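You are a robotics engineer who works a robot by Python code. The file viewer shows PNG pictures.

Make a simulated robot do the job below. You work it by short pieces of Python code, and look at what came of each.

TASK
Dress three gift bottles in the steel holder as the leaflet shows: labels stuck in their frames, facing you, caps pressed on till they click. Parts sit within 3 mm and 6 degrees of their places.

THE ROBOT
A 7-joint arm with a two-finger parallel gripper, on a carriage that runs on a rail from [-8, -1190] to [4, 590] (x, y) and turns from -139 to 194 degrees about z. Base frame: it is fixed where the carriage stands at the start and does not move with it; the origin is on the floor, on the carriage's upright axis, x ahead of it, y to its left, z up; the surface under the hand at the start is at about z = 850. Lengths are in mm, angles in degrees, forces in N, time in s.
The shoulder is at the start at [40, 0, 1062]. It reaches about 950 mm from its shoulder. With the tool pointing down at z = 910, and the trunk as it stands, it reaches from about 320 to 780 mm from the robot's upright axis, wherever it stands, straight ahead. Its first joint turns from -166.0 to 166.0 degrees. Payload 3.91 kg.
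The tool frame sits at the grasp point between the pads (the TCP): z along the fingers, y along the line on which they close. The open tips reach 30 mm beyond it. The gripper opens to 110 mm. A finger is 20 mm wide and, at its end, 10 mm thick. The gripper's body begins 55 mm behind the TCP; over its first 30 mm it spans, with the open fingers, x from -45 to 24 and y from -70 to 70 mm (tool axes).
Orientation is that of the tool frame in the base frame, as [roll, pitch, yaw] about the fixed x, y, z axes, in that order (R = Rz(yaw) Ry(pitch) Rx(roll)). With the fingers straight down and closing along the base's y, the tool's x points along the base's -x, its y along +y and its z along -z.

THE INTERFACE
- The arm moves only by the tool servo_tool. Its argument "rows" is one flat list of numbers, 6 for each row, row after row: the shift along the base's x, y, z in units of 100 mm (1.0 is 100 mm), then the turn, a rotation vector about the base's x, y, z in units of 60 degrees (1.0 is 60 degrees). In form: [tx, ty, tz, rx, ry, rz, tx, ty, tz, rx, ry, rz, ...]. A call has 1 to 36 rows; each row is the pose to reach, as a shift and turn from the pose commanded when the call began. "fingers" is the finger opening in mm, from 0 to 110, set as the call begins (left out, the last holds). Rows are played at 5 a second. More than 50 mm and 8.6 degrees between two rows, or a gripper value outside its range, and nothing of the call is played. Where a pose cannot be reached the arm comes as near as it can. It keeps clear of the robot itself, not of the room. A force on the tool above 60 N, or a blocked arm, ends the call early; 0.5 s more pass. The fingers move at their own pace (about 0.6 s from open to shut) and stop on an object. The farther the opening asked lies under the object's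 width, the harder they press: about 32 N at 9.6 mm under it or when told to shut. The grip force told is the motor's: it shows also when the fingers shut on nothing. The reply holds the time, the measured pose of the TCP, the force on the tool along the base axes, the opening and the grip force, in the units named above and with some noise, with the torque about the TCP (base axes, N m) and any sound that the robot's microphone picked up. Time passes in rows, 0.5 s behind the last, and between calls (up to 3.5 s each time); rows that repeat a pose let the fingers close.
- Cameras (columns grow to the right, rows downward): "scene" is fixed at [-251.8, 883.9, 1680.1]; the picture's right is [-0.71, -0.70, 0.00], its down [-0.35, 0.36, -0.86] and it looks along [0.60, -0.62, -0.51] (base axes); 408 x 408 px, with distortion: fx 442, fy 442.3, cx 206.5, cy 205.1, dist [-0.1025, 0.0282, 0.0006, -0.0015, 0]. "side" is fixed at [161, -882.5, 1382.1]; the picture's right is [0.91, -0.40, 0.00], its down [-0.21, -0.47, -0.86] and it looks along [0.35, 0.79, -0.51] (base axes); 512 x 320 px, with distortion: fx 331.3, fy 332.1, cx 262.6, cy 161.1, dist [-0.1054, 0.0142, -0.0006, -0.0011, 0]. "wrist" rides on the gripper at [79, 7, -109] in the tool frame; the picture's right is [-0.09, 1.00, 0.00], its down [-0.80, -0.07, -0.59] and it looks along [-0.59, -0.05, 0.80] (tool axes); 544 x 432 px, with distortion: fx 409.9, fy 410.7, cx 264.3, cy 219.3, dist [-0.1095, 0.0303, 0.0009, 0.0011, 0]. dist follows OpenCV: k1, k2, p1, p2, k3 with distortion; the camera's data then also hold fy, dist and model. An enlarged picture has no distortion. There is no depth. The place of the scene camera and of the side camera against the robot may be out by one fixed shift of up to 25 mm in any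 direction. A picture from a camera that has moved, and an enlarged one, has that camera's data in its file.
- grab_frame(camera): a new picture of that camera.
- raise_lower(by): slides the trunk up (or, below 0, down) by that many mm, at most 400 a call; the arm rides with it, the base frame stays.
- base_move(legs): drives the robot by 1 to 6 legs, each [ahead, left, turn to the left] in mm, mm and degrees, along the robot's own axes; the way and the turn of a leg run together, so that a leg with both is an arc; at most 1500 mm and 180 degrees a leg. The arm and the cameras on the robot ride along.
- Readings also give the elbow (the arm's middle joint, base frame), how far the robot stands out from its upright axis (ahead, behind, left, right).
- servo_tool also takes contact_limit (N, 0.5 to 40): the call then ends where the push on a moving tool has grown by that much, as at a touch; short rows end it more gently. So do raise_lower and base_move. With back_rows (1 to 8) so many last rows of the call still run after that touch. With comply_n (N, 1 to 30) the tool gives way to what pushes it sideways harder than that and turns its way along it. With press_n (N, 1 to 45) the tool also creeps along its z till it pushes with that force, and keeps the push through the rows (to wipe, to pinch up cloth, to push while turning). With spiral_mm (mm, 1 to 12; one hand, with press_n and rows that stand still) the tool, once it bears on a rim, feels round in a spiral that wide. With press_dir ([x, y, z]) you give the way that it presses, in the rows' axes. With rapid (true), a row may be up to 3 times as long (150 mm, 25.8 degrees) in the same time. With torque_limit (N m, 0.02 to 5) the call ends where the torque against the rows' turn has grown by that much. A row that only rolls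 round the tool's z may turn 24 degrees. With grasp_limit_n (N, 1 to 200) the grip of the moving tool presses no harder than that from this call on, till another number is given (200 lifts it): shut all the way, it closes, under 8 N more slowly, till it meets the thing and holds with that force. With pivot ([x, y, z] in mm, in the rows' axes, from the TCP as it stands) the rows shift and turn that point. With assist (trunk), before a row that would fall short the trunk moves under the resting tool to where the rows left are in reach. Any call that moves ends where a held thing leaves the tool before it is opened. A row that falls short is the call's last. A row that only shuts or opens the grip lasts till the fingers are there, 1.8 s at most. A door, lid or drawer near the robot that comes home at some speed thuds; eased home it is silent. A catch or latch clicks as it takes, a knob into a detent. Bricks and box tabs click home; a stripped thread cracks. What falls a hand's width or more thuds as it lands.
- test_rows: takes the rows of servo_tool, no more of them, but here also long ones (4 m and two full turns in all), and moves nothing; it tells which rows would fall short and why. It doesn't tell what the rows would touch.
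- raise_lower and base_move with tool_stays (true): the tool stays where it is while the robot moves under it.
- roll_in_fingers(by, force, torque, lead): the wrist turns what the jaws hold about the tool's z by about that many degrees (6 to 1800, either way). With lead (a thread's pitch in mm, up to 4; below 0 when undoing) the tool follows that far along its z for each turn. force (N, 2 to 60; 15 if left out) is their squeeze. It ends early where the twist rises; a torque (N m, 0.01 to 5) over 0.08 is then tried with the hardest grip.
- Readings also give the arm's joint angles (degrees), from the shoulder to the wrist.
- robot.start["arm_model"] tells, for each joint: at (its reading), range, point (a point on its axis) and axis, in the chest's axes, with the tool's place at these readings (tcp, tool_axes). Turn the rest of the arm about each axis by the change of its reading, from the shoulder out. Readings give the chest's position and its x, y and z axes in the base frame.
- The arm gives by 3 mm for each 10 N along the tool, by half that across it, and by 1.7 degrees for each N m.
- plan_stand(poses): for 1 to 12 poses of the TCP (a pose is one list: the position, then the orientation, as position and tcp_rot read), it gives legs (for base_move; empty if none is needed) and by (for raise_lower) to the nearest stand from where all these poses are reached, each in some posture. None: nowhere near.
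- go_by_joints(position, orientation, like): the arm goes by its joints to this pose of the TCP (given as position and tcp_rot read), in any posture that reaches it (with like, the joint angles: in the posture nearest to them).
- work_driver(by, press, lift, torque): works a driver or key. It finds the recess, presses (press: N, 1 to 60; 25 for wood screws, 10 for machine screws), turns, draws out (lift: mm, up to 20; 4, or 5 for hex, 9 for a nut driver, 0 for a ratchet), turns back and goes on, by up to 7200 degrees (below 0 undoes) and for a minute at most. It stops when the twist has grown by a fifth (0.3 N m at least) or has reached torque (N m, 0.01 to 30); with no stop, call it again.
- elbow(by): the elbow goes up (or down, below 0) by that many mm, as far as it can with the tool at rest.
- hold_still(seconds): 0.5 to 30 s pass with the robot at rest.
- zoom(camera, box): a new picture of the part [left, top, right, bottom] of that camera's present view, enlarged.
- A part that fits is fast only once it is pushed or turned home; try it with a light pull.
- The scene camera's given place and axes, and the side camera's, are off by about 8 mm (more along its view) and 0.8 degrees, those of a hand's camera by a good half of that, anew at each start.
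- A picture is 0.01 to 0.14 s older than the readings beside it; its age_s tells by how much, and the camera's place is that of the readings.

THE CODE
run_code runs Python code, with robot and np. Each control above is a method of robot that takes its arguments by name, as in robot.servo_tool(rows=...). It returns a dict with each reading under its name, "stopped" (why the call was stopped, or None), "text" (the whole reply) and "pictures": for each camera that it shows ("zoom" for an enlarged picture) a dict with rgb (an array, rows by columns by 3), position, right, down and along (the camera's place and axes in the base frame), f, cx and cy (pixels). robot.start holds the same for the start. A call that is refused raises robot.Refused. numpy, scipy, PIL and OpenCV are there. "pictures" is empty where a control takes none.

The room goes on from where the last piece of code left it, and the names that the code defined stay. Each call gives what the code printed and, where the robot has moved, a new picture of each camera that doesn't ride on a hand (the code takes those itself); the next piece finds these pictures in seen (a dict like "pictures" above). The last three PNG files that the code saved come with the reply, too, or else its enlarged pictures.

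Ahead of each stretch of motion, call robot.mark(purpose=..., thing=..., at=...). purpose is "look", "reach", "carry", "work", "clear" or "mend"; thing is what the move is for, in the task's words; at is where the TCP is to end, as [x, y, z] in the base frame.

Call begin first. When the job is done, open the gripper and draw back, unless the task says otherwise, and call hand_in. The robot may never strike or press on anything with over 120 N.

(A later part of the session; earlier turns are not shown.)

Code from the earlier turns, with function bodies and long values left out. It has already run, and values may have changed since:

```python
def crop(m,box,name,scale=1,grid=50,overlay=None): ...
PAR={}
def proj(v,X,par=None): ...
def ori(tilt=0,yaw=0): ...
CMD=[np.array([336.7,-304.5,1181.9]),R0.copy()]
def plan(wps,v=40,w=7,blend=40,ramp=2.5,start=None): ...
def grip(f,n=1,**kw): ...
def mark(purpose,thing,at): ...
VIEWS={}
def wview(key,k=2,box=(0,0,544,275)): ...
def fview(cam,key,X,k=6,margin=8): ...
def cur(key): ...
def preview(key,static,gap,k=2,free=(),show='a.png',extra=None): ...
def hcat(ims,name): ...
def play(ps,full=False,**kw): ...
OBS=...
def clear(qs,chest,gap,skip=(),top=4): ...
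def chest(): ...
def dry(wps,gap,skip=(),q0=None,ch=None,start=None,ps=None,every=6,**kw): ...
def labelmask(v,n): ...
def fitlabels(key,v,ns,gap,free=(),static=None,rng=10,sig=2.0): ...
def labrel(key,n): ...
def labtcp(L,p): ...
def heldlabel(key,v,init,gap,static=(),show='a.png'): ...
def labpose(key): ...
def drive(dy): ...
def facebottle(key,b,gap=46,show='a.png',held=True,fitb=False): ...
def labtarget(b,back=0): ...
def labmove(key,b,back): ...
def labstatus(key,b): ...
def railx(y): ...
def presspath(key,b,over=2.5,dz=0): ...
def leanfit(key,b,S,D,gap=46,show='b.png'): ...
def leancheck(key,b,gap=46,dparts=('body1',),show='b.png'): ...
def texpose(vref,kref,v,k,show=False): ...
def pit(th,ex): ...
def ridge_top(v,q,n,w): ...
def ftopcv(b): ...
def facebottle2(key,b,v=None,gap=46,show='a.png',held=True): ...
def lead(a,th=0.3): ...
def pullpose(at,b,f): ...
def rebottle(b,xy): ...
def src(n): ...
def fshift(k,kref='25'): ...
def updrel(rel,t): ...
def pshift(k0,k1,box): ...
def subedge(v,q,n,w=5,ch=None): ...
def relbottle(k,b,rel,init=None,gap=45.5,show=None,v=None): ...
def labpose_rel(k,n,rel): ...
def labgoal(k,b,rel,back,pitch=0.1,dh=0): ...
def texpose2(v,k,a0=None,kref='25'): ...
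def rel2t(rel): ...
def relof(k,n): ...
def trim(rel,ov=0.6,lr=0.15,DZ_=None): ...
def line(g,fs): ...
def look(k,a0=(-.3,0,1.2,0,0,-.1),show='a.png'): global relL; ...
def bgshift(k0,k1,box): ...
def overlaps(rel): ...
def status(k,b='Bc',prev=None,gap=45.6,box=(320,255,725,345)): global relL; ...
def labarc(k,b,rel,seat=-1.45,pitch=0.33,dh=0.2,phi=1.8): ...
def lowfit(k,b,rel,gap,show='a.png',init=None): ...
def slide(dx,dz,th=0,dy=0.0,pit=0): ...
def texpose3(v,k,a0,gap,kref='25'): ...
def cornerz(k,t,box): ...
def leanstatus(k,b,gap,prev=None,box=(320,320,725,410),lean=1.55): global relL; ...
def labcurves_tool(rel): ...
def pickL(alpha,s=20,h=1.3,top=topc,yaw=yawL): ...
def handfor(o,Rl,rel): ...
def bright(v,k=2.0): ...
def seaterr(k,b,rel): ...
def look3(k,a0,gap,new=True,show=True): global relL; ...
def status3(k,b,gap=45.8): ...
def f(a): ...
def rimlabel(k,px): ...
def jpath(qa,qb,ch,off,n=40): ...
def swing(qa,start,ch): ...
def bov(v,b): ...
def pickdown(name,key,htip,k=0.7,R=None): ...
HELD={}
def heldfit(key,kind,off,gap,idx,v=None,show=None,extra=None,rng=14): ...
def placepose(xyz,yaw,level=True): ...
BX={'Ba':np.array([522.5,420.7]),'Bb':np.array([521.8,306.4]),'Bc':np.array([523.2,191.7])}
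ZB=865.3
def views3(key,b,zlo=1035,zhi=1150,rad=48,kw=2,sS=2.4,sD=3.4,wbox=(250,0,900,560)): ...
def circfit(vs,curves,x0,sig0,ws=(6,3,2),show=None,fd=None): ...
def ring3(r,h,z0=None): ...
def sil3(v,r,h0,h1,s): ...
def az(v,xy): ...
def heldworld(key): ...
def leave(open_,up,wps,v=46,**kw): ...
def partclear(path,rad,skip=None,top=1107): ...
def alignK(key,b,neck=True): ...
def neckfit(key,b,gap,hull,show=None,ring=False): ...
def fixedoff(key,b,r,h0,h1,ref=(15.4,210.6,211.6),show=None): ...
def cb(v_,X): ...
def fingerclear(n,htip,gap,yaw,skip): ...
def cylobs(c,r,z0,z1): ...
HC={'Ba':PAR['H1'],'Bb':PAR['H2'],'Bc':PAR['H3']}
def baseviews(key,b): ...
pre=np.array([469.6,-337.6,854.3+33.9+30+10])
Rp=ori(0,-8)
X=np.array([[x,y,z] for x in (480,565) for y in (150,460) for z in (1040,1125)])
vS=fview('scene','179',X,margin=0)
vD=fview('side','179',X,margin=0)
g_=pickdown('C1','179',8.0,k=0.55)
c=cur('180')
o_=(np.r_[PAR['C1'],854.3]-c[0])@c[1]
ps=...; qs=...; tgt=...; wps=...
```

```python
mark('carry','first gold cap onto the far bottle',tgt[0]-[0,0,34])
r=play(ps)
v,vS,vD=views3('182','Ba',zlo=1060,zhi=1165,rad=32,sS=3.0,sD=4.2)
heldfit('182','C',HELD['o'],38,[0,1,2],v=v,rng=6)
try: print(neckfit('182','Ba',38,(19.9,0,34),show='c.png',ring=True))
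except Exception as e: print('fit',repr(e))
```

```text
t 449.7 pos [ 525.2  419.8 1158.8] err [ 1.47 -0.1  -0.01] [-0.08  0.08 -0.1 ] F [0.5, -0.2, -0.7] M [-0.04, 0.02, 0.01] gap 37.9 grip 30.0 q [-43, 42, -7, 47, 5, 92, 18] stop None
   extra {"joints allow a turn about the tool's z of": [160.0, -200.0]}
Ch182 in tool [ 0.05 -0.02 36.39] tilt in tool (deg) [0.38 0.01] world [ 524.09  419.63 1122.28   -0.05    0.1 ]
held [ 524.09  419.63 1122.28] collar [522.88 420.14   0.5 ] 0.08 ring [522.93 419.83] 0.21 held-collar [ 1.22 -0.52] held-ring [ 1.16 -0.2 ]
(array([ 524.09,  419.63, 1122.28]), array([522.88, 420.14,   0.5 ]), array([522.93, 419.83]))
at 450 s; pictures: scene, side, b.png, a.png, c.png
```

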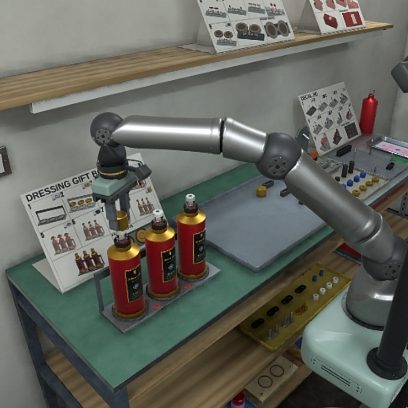

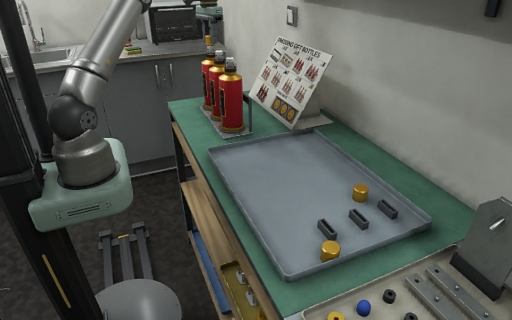

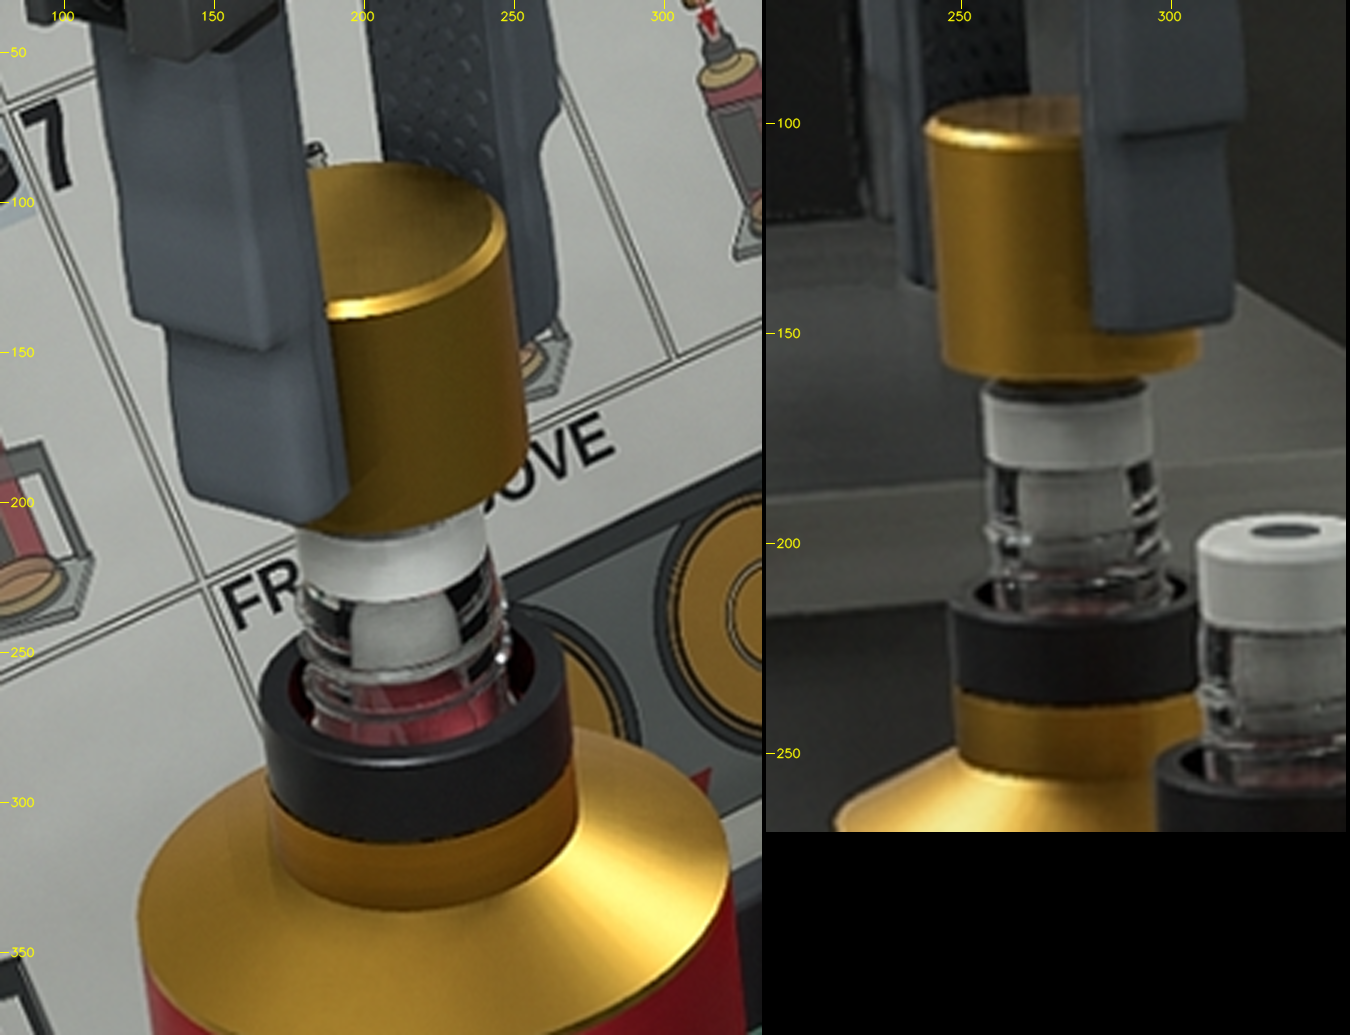

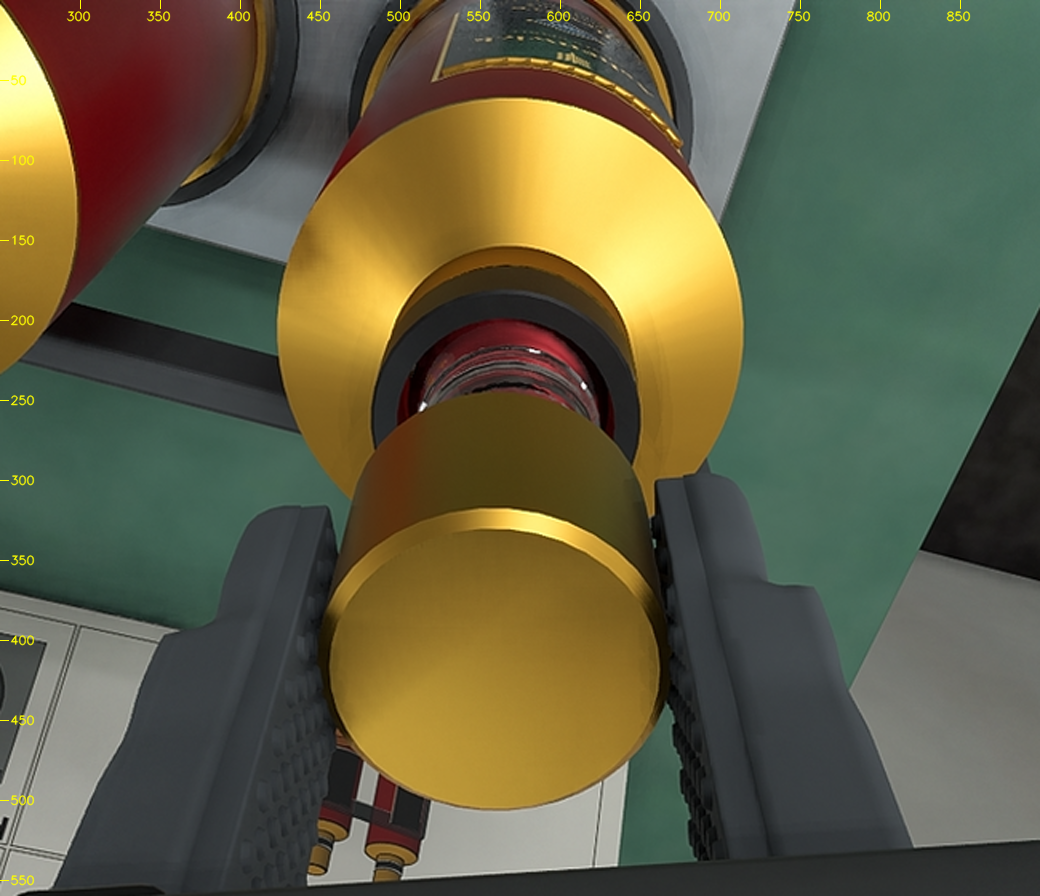

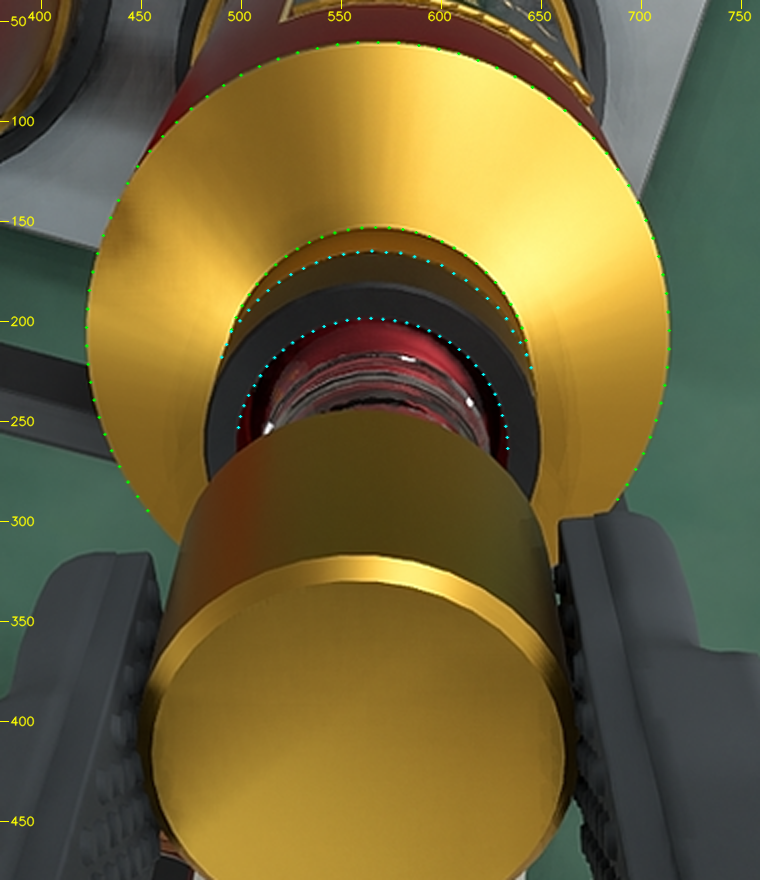

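```python
HELD['o']=np.array([-0.2,-0.03,37.2])
p0=CMD[0].copy(); R_=CMD[1].copy(); d=np.array([-0.9,0.35])
mark('carry','first gold cap onto the far bottle',p0+[-0.9,0.35,-35])
r=play([(p0+np.r_[d,-z],R_) for z in (1.5,4.5,9,14,19,23,25)],contact_limit=3.0)
print(r['text'][-400:])
v,vS,vD=views3('183','Ba',zlo=1060,zhi=1150,rad=32,sS=3.0,sD=4.2)
try: print(neckfit('183','Ba',38,(19.9,0,34),ring=True))
except Exception as e: print('fit',repr(e))
```

```text
t 451.4 pos [ 524.1  419.3 1144.8] err [0. 0. 0.] [0. 0. 0.] F [-0.4, 0.4, 1.0] M [0.03, 0.0, 0.01] gap 37.9 grip 30.6 q [-43, 41, -7, 51, 5, 89, 19] stop stopped in row 6: the force on the tool changed by as much as was asked; the commanded pose now lies on the row's line, as far along as the tool got
   extra {"joints allow a turn about the tool's z of": [170.0, -200.0], 'stopped in row 6': "the force on the tool changed by as much as was asked; the commanded pose now lies on the row's line, as far along as the tool got"}
-200.0]
trunk travel left (down, up): [-507.0, 83.0]
robot x, y, heading: [-1.2, 2.2, 0.8]
stands out: [584.0, 209.0, 800.0, 1404.0]
chest position: [0.5, 1.8, 1063.0]
chest axes: [[0.9999, 0.0114, 0.0001], [-0.0114, 0.9999, 0.0], [-0.0001, 0.0, 1.0]]
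stopped in row 6: the force on the tool changed by as much as was asked; the commanded pose now lies on the row's line, as far along as the tool got
held [ 523.81  419.14 1107.38] collar [524.87 419.94   0.59] 0.06 ring [524.98 419.62] 0.24 held-collar [-1.06 -0.8 ] held-ring [-1.17 -0.49]
(array([ 523.81,  419.14, 1107.38]), array([524.87, 419.94,   0.59]), array([524.98, 419.62]))
at 451 s; pictures: scene, side, b.png, a.png
```

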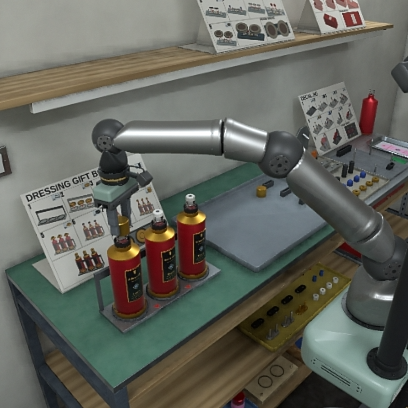

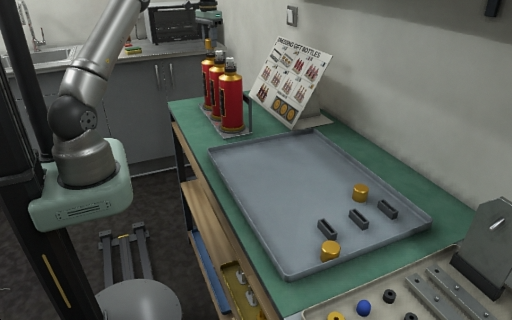

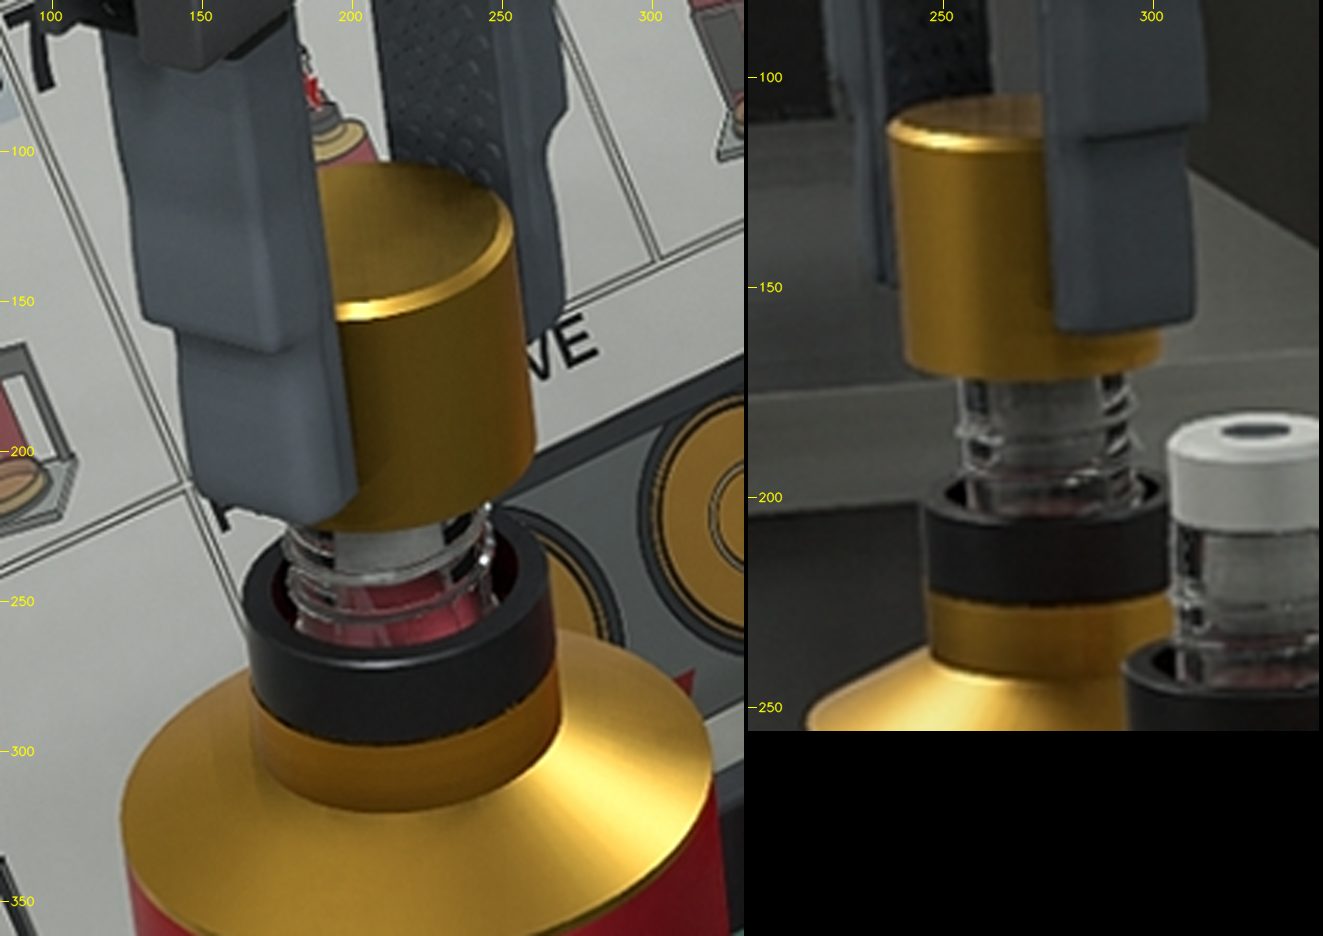

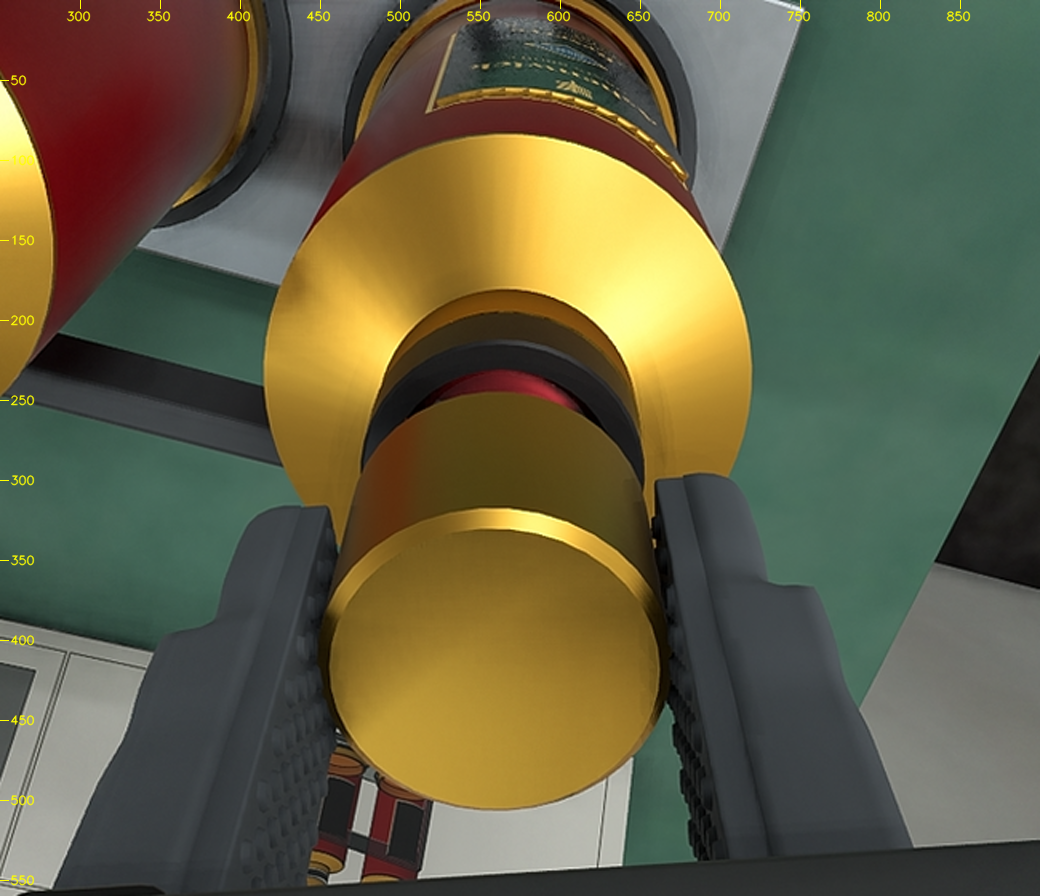

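```python
p0=CMD[0].copy(); R_=CMD[1].copy(); d=np.array([0.8,0.45])
r=play([(p0+np.r_[d*0.5,0.9],R_),(p0+np.r_[d,0.9],R_)])
v,vS,vD=views3('184','Ba',zlo=1060,zhi=1150,rad=32,sS=3.0,sD=4.2)
try: print(neckfit('184','Ba',38,(19.9,0,34),ring=True))
except Exception as e: print('fit',repr(e))
```

```text
t 452.2 pos [ 524.   420.  1145.5] err [-0.9   0.25 -0.2 ] [0. 0. 0.] F [-0.1, -0.2, 0.1] M [-0.05, 0.01, 0.01] gap 37.9 grip 30.3 q [-43, 42, -7, 50, 5, 89, 19] stop None
   extra {"joints allow a turn about the tool's z of": [170.0, -200.0]}
held [ 524.44  419.83 1108.24] collar [523.99 419.27   0.73] 0.07 ring [524.1  418.97] 0.26 held-collar [0.44 0.56] held-ring [0.34 0.86]
(array([ 524.44,  419.83, 1108.24]), array([523.99, 419.27,   0.73]), array([524.1 , 418.97]))
at 452 s; pictures: scene, side, b.png, a.png
```

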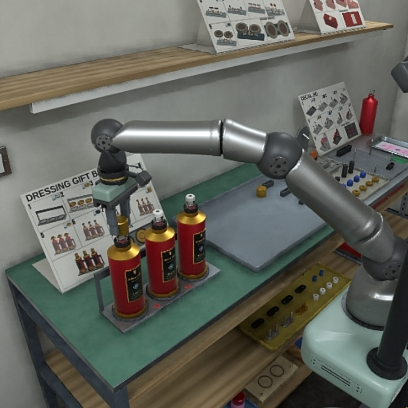

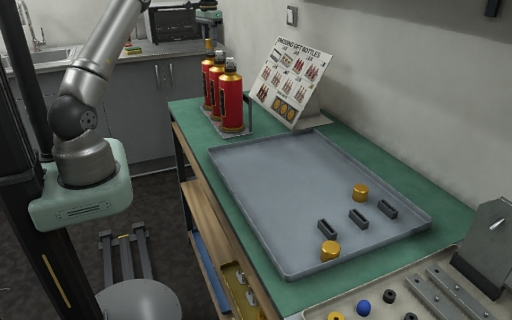

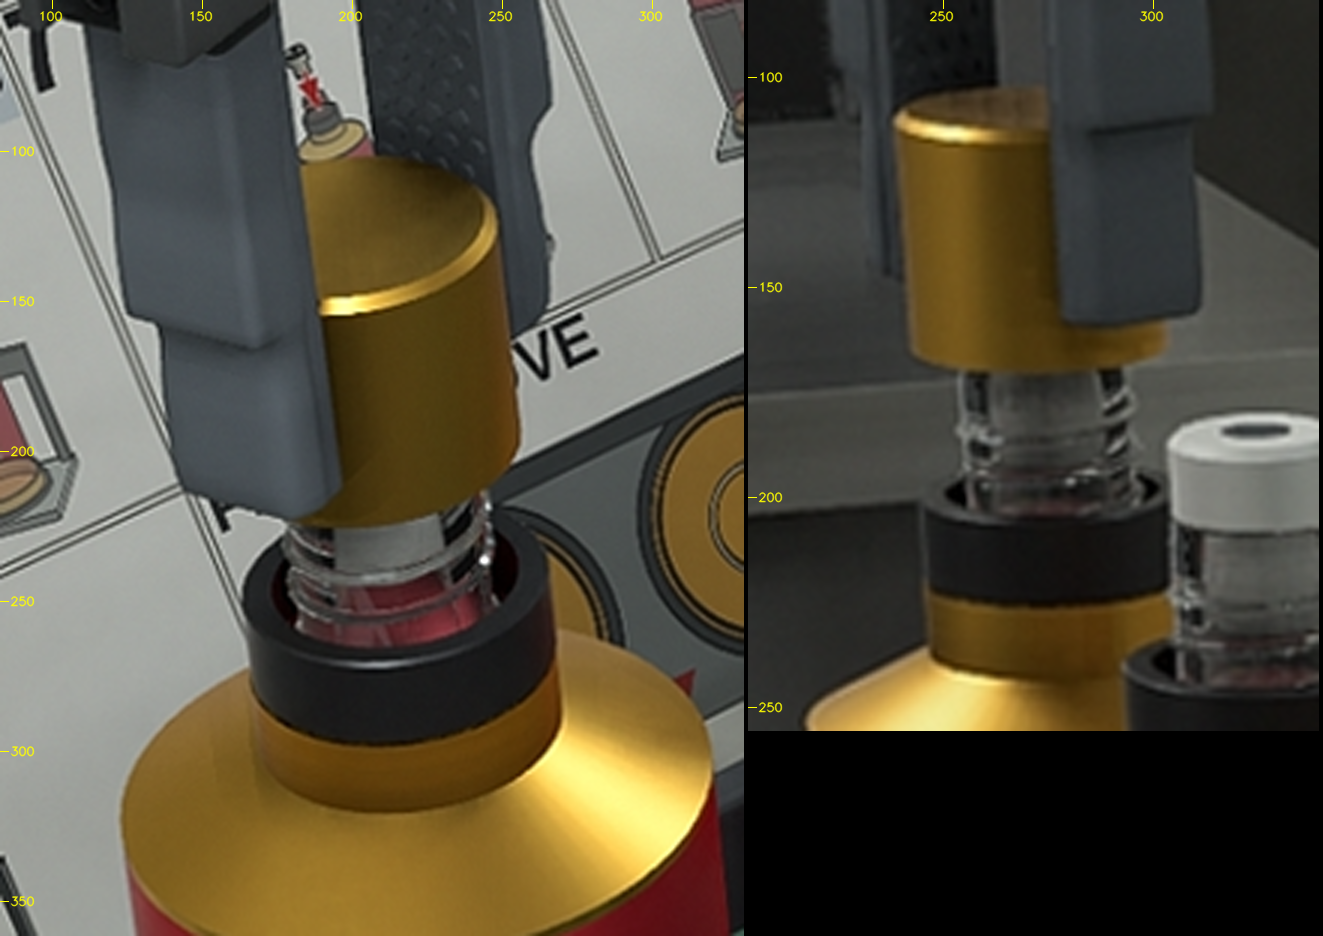

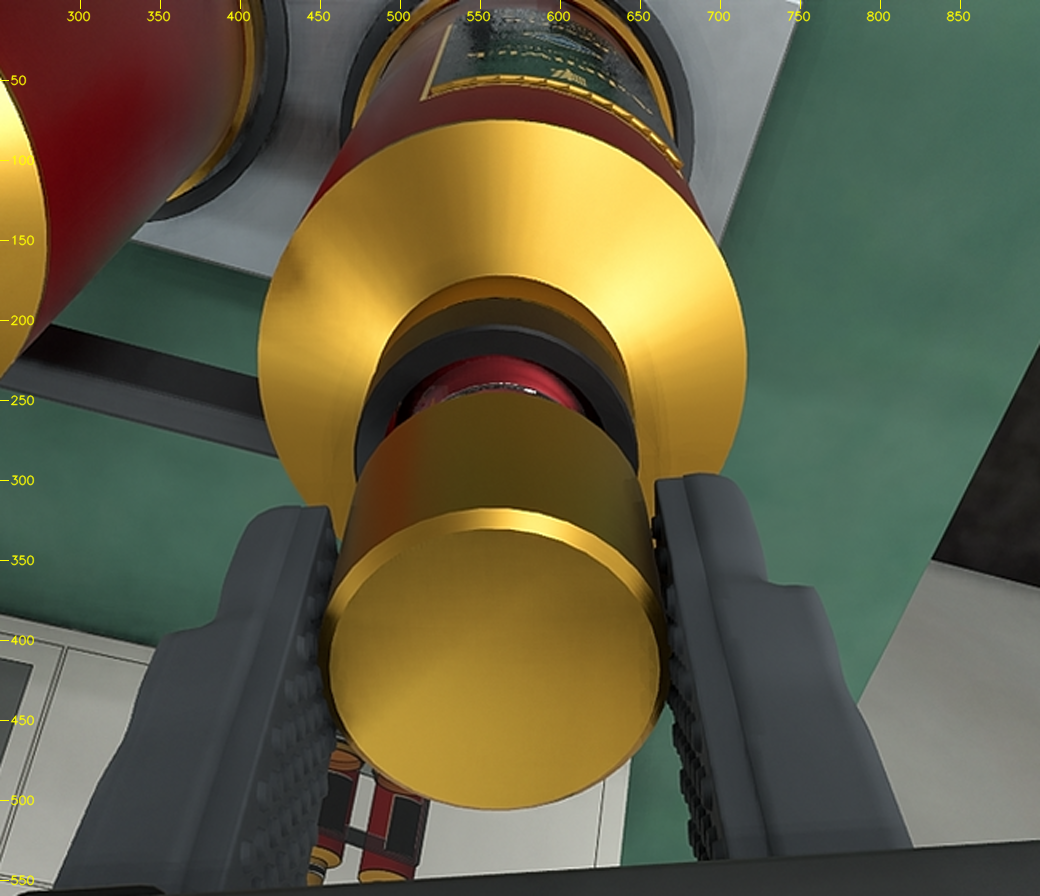

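```python
def capfixed(key,b,hw,xn,dz=0,show='c.png'):
    vS,vD=VIEWS['S'+key],VIEWS['D'+key]; ims=[]; out={}
    for nm,v_,s in (('S',vS,6),('D',vD,8)):
        a0=az(v_,BX[b]); u=a0+np.radians(np.linspace(-90,90,19)); o=[]
        h=hw[2]-dz-ZB
        o.append((proj(v_,ring3(19.75,h)(u,hw[:2])),(0,255,0)))
        o.append((proj(v_,ring3(19.75,h+32.67)(u,hw[:2])),(0,255,0)))
        for sg in (-1,1):
            o.append((proj(v_,sil3(v_,19.75,h,h+32.67,sg)(np.linspace(0,1,8),hw[:2])),(0,255,0)))
            o.append((proj(v_,sil3(v_,20.4,208.6,220.4,sg)(np.linspace(0,1,5),xn)),(0,255,255)))
            o.append((proj(v_,sil3(v_,11.8,224,241,sg)(np.linspace(0,1,5),xn)),(255,0,255)))
        o.append((proj(v_,ring3(20.4,208.6)(u,xn)),(0,255,255)))
        X=np.array([[BX[b][0]+x,BX[b][1]+y,z] for x in (-19,19) for y in (-19,19) for z in (1070,hw[2]+34)])
        ims.append(crop(v_,cb(v_,X),None,s*0.72,50,o))
    hcat(ims,show)
hw,xk,xn=neckfit('184','Ba',38,(19.9,0,34),ring=True)
capfixed('184','Ba',hw,xn,xk[2])
```

```text
held [ 524.44  419.83 1108.24] collar [523.99 419.27   0.73] 0.07 ring [524.1  418.97] 0.26 held-collar [0.44 0.56] held-ring [0.34 0.86]
at 452 s; pictures: c.png
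```

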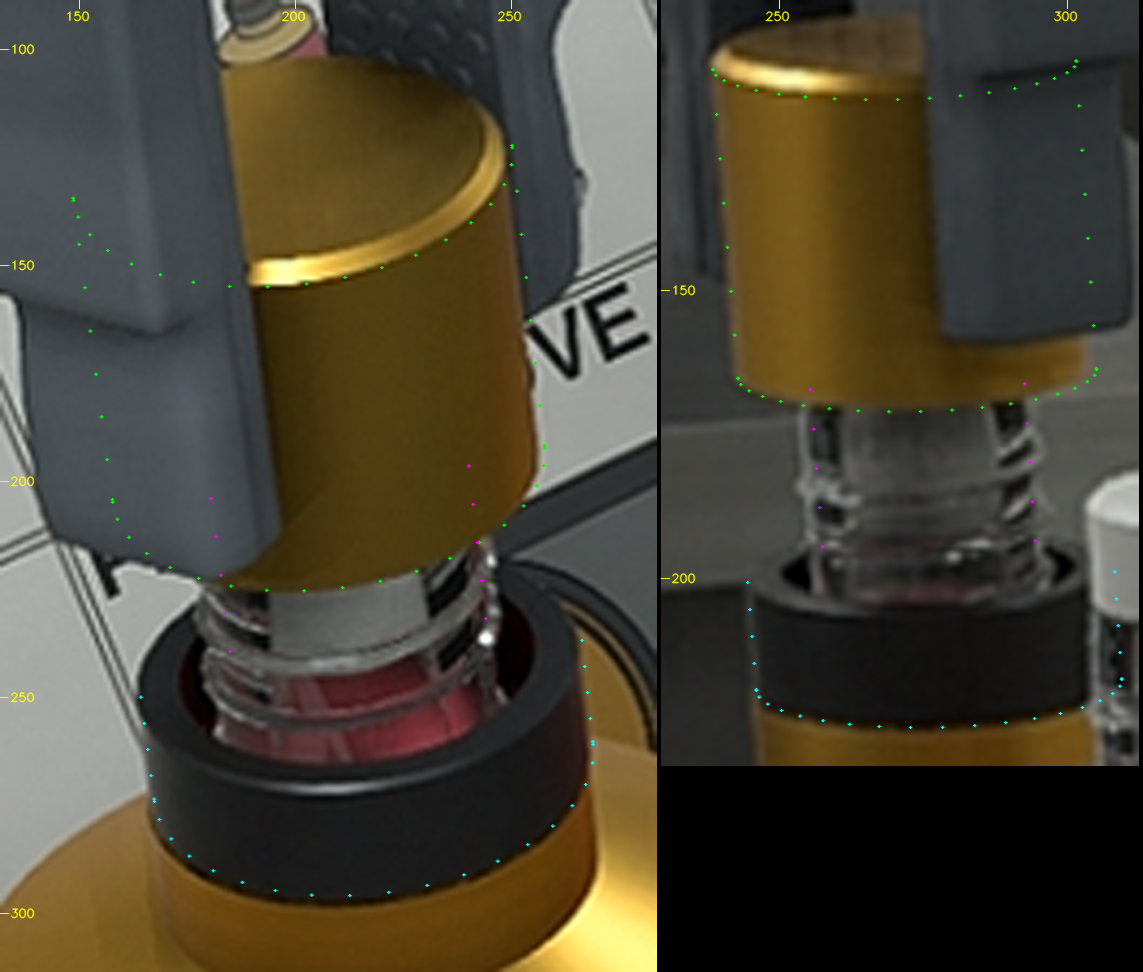

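```python
p0=CMD[0].copy(); R_=CMD[1].copy(); d=np.array([-0.1,-0.3])
r=play([(p0+np.r_[d,-z],R_) for z in (0.8,2.3,4.8,8.5,12.5,16,18.5,20.5)],contact_limit=3.0)
v,vS,vD=views3('185','Ba',zlo=1060,zhi=1150,rad=32,sS=3.0,sD=4.2)
try: print(neckfit('185','Ba',38,(19.9,0,34),ring=True))
except Exception as e: print('fit',repr(e))
```

```text
t 454.6 pos [ 524.3  421.  1126.8] err [0. 0. 0.] [0. 0. 0.] F [0.1, -0.2, 0.5] M [-0.01, -0.03, 0.01] gap 37.9 grip 30.2 q [-43, 42, -7, 53, 5, 86, 18] stop stopped in row 8: the force on the tool changed by as much as was asked; the commanded pose now lies on the row's line, as far along as the tool got
   extra {"joints allow a turn about the tool's z of": [170.0, -210.0], 'stopped in row 8': "the force on the tool changed by as much as was asked; the commanded pose now lies on the row's line, as far along as the tool got"}
held [ 524.26  420.68 1089.3 ] collar [523.75 420.29   0.19] 0.08 ring [523.63 420.19] 0.35 held-collar [0.51 0.39] held-ring [0.62 0.5 ]
(array([ 524.26,  420.68, 1089.3 ]), array([523.75, 420.29,   0.19]), array([523.63, 420.19]))
at 455 s; pictures: scene, side, b.png, a.png
```

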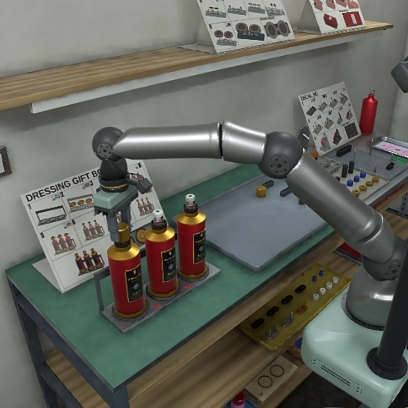

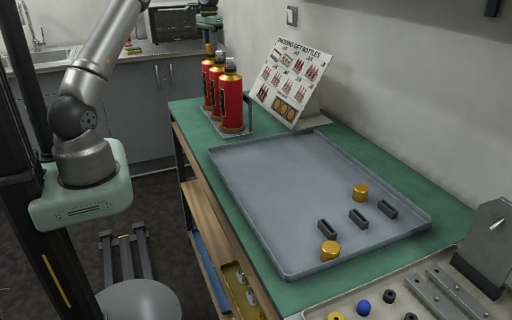

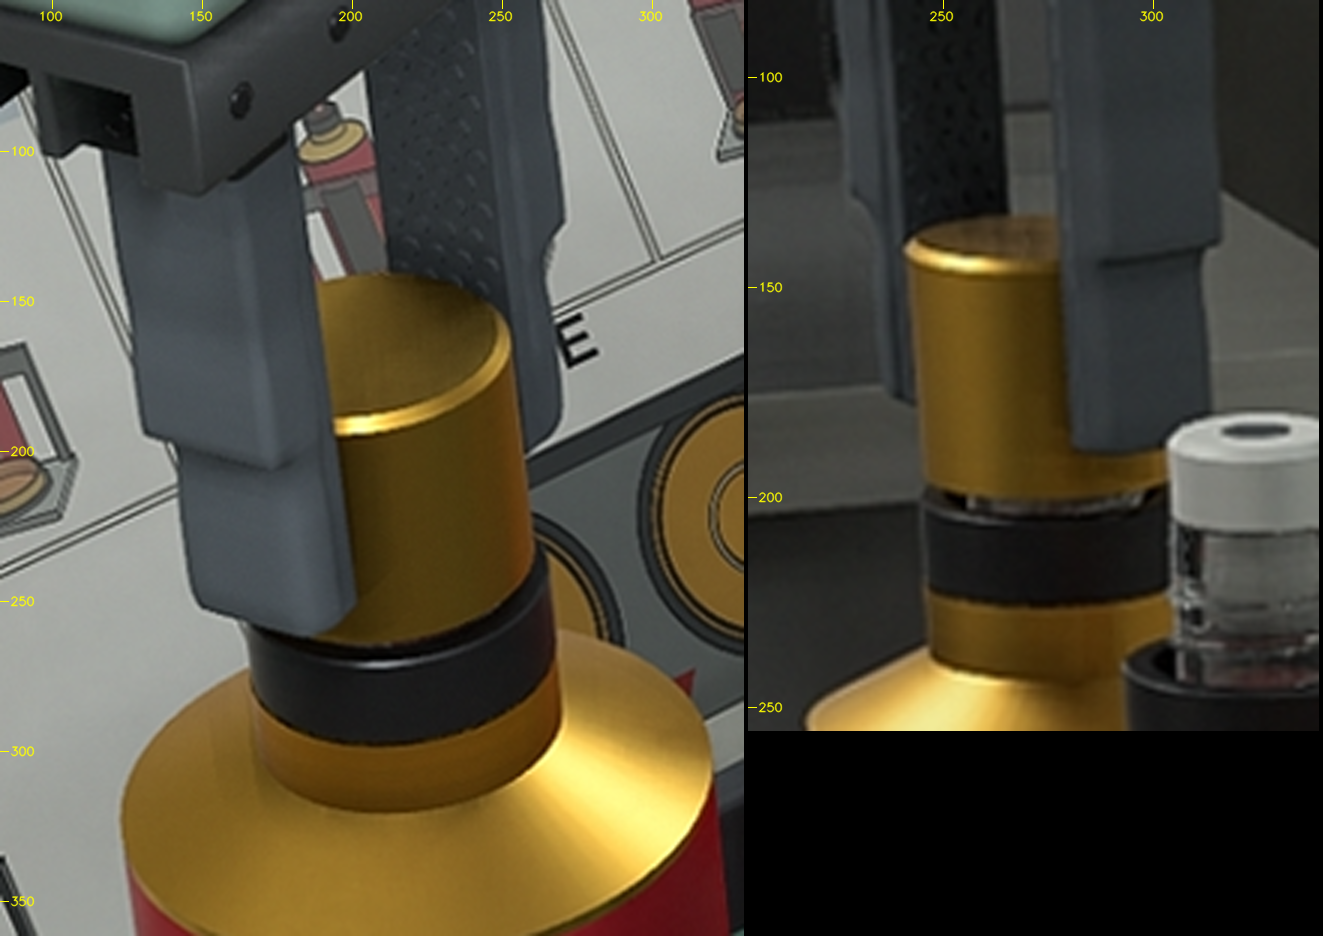

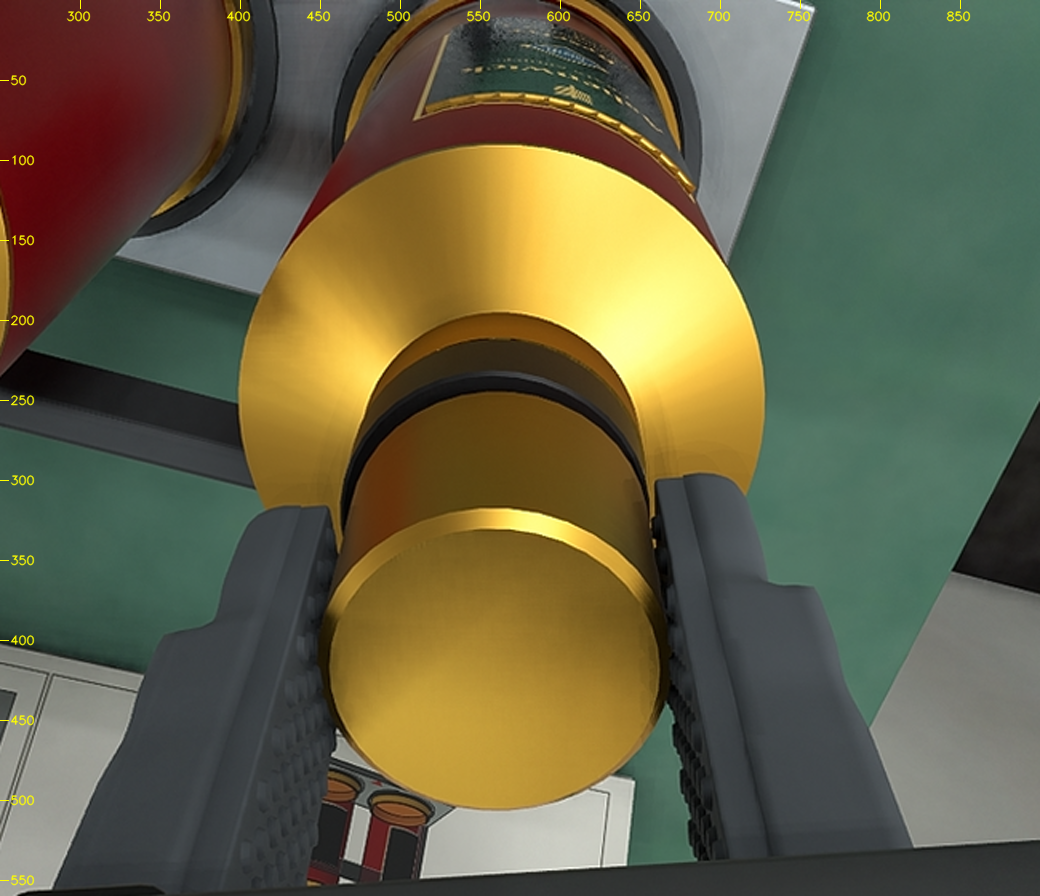

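```python
p0=CMD[0].copy(); R_=CMD[1].copy()
mark('work','press the first gold cap home',p0-[0,0,3])
r=play([(p0+[-0.15,-0.1,-z],R_) for z in (1.5,3.0,4.5,6.0,7.5)],contact_limit=30.0)
print(r['text'][:700])
v,vS,vD=views3('186','Ba',zlo=1060,zhi=1150,rad=32,sS=3.0,sD=4.2)
try: print(neckfit('186','Ba',38,(19.9,0,34),ring=True))
except Exception as e: print('fit',repr(e))
```

```text
t 456.0 pos [ 525.2  419.4 1125.5] err [ 1.05 -1.5   6.2 ] [ 0.1  -0.28 -0.  ] F [1.2, 0.7, 12.7] M [0.0, 0.01, 0.01] gap 37.9 grip 29.7 q [-44, 41, -7, 54, 5, 85, 18] stop None
   extra {"joints allow a turn about the tool's z of": [170.0, -210.0], 'heard': 'snap'}
time_s: 456.0
position: [525.2, 419.4, 1125.5]
tcp_rot: [180.0, -0.2, -160.1]
force: [1.2, 0.7, 12.7]
moment: [0.0, 0.01, 0.01]
finger_gap: 37.9
gripper_force: 29.7
joint angles: [-43.5, 41.2, -7.1, 54.1, 4.8, 85.2, 18.5]
elbow: [243.0, 193.0, 1323.3]
joints allow a turn about the tool's z of: [170.0, -210.0]
trunk travel left (down, up): [-507.0, 83.0]
robot x, y, heading: [-1.2, 2.2, 0.7]
stands out: [583.0, 209.0, 800.0, 1404.0]
chest position: [0.1, 1.5, 1063.2]
chest axes: [[0.9999, 0.0113, 0.0005], [-0.0113, 0.9999, 0.0004], [-0.0005, -0.0004, 1.0]]
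heard: snap
held [ 524.55  420.15 1085.21] collar [524.31 420.05  -2.74] 0.1 ring [524.19 419.96] 0.23 held-collar [0.24 0.1 ] held-ring [0.36 0.2 ]
(array([ 524.55,  420.15, 1085.21]), array([524.31, 420.05,  -2.74]), array([524.19, 419.96]))
at 456 s; pictures: scene, side, b.png, a.png
```

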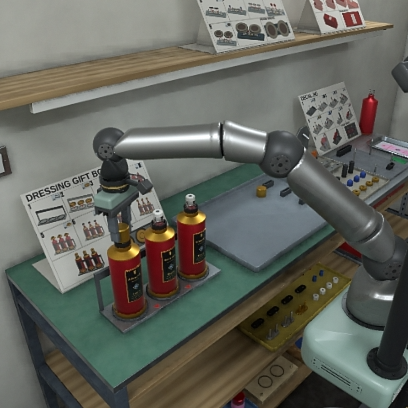

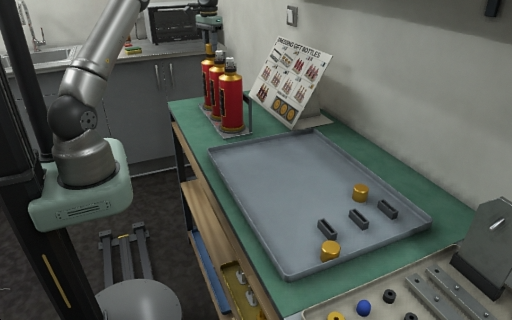

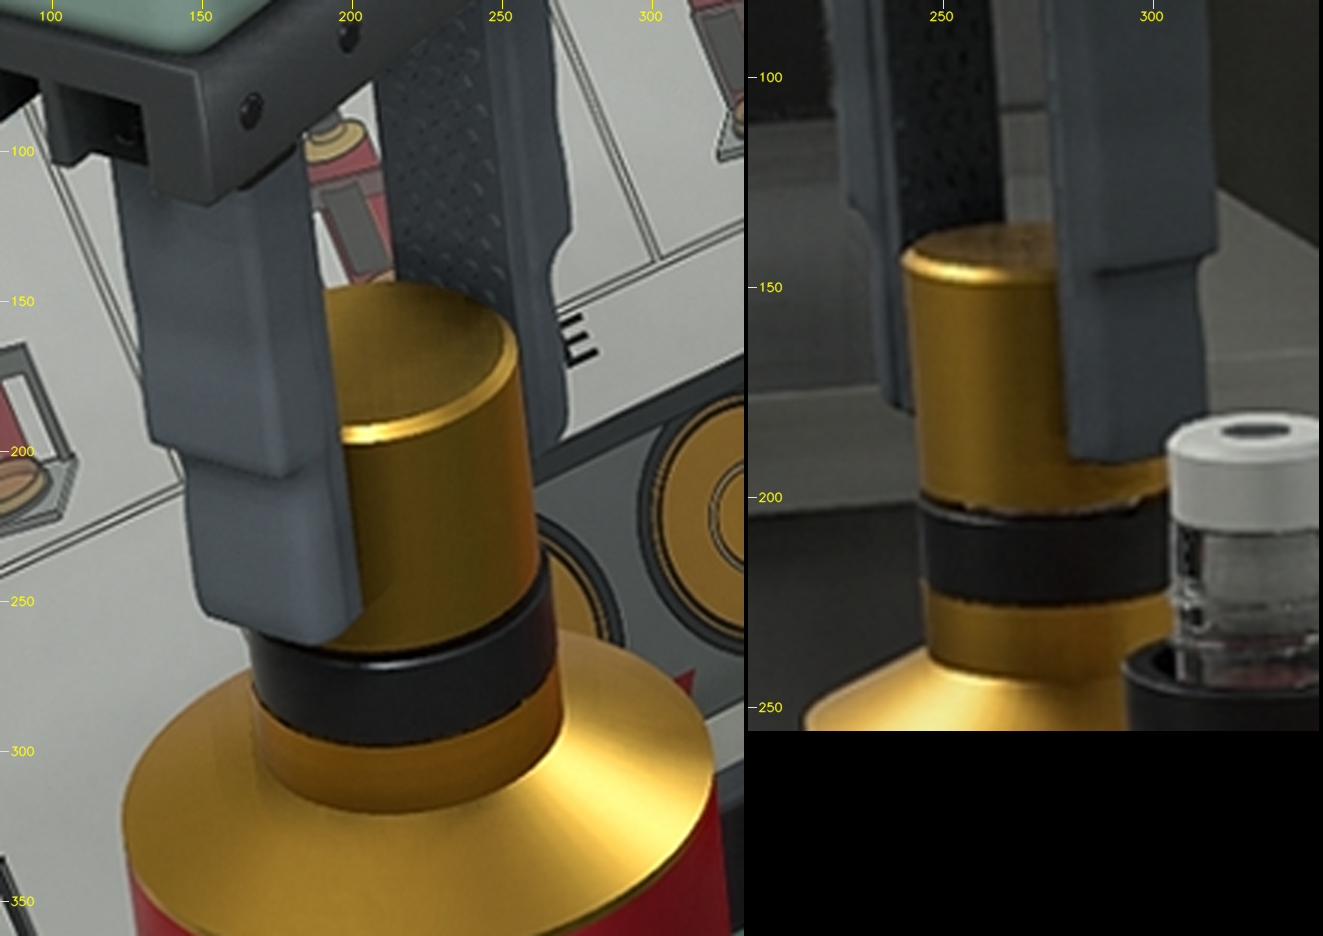

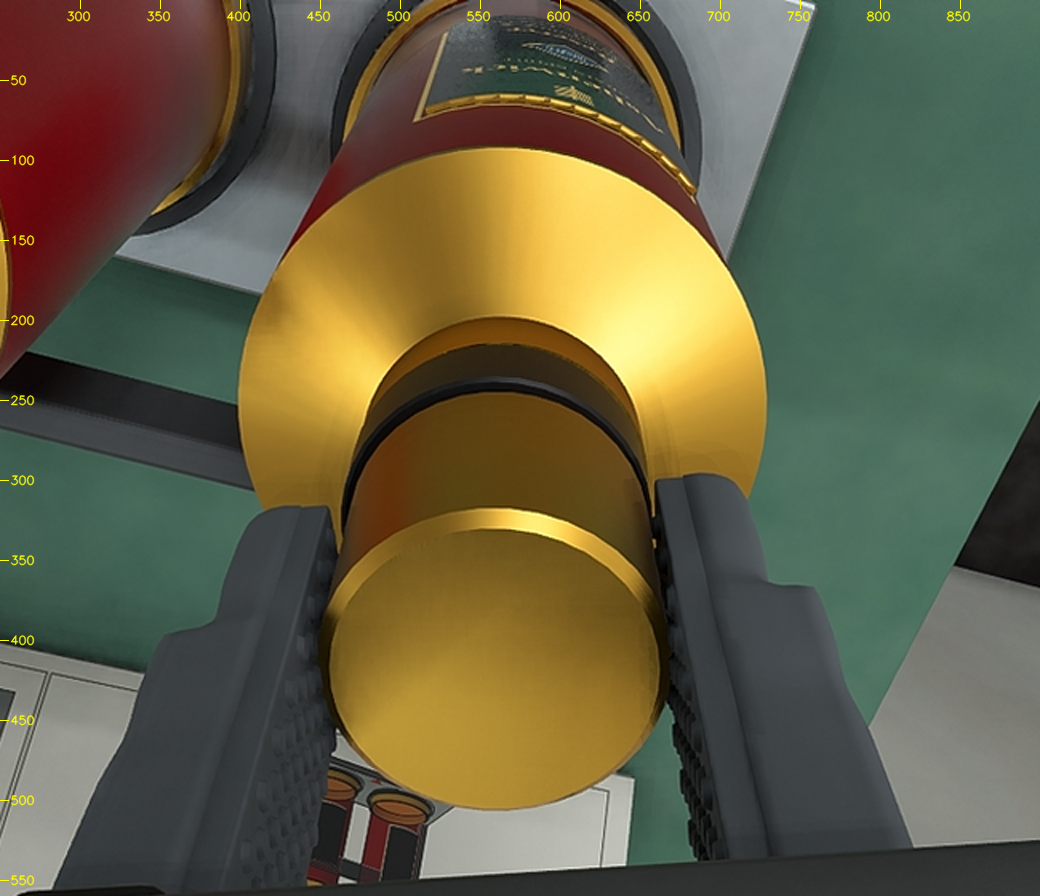

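```python
p0=CMD[0].copy(); R_=CMD[1].copy()
mark('work','light pull on the first gold cap',p0+[0,0,9])
r=play([(p0+[0,0,z],R_) for z in (3,6,8,9,9,9)])
v,vS,vD=views3('187','Ba',zlo=1060,zhi=1150,rad=32,sS=3.0,sD=4.2)
try: print(neckfit('187','Ba',38,(19.9,0,34),ring=True))
except Exception as e: print('fit',repr(e))
def baseshow(key,b,fn='c.png'):
    vS,vD,X=baseviews(key,b); ims=[]
    for v_ in (vS,vD):
        u=az(v_,HC[b])+np.radians(np.linspace(-110,110,40))
        o=[(proj(v_,ring3(49.34,5.52,861.99)(u,HC[b])),(0,255,0)),(proj(v_,ring3(43.7,16.97,862.58)(u,HC[b])),(0,255,255))]
        for s in (-1,1): o.append((proj(v_,sil3(v_,39.5,20,70,s)(np.linspace(0,1,10),np.array(HC[b]))),(255,0,255)))
        ims.append(crop(v_,cb(v_,X),None,2.6 if v_ is vS else 3.3,50,o))
    hcat(ims,fn)
baseshow('187','Ba')
```

```text
t 457.3 pos [ 524.9  419.9 1125.6] err [ 0.75 -1.   -2.7 ] [0.09 0.03 0.1 ] F [-0.3, -1.2, -5.3] M [0.03, -0.1, -0.04] gap 37.9 grip 30.0 q [-44, 41, -7, 54, 5, 86, 19] stop None
   extra {'mean force': [0.24, -0.06, -5.33], "joints allow a turn about the tool's z of": [170.0, -210.0]}
held [ 524.36  420.42 1089.62] collar [524.03 420.3    1.68] 0.07 ring [523.98 420.19] 0.21 held-collar [0.33 0.12] held-ring [0.38 0.22]
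(array([ 524.36,  420.42, 1089.62]), array([524.03, 420.3 ,   1.68]), array([523.98, 420.19]))
at 457 s; pictures: scene, side, b.png, a.png, c.png
```

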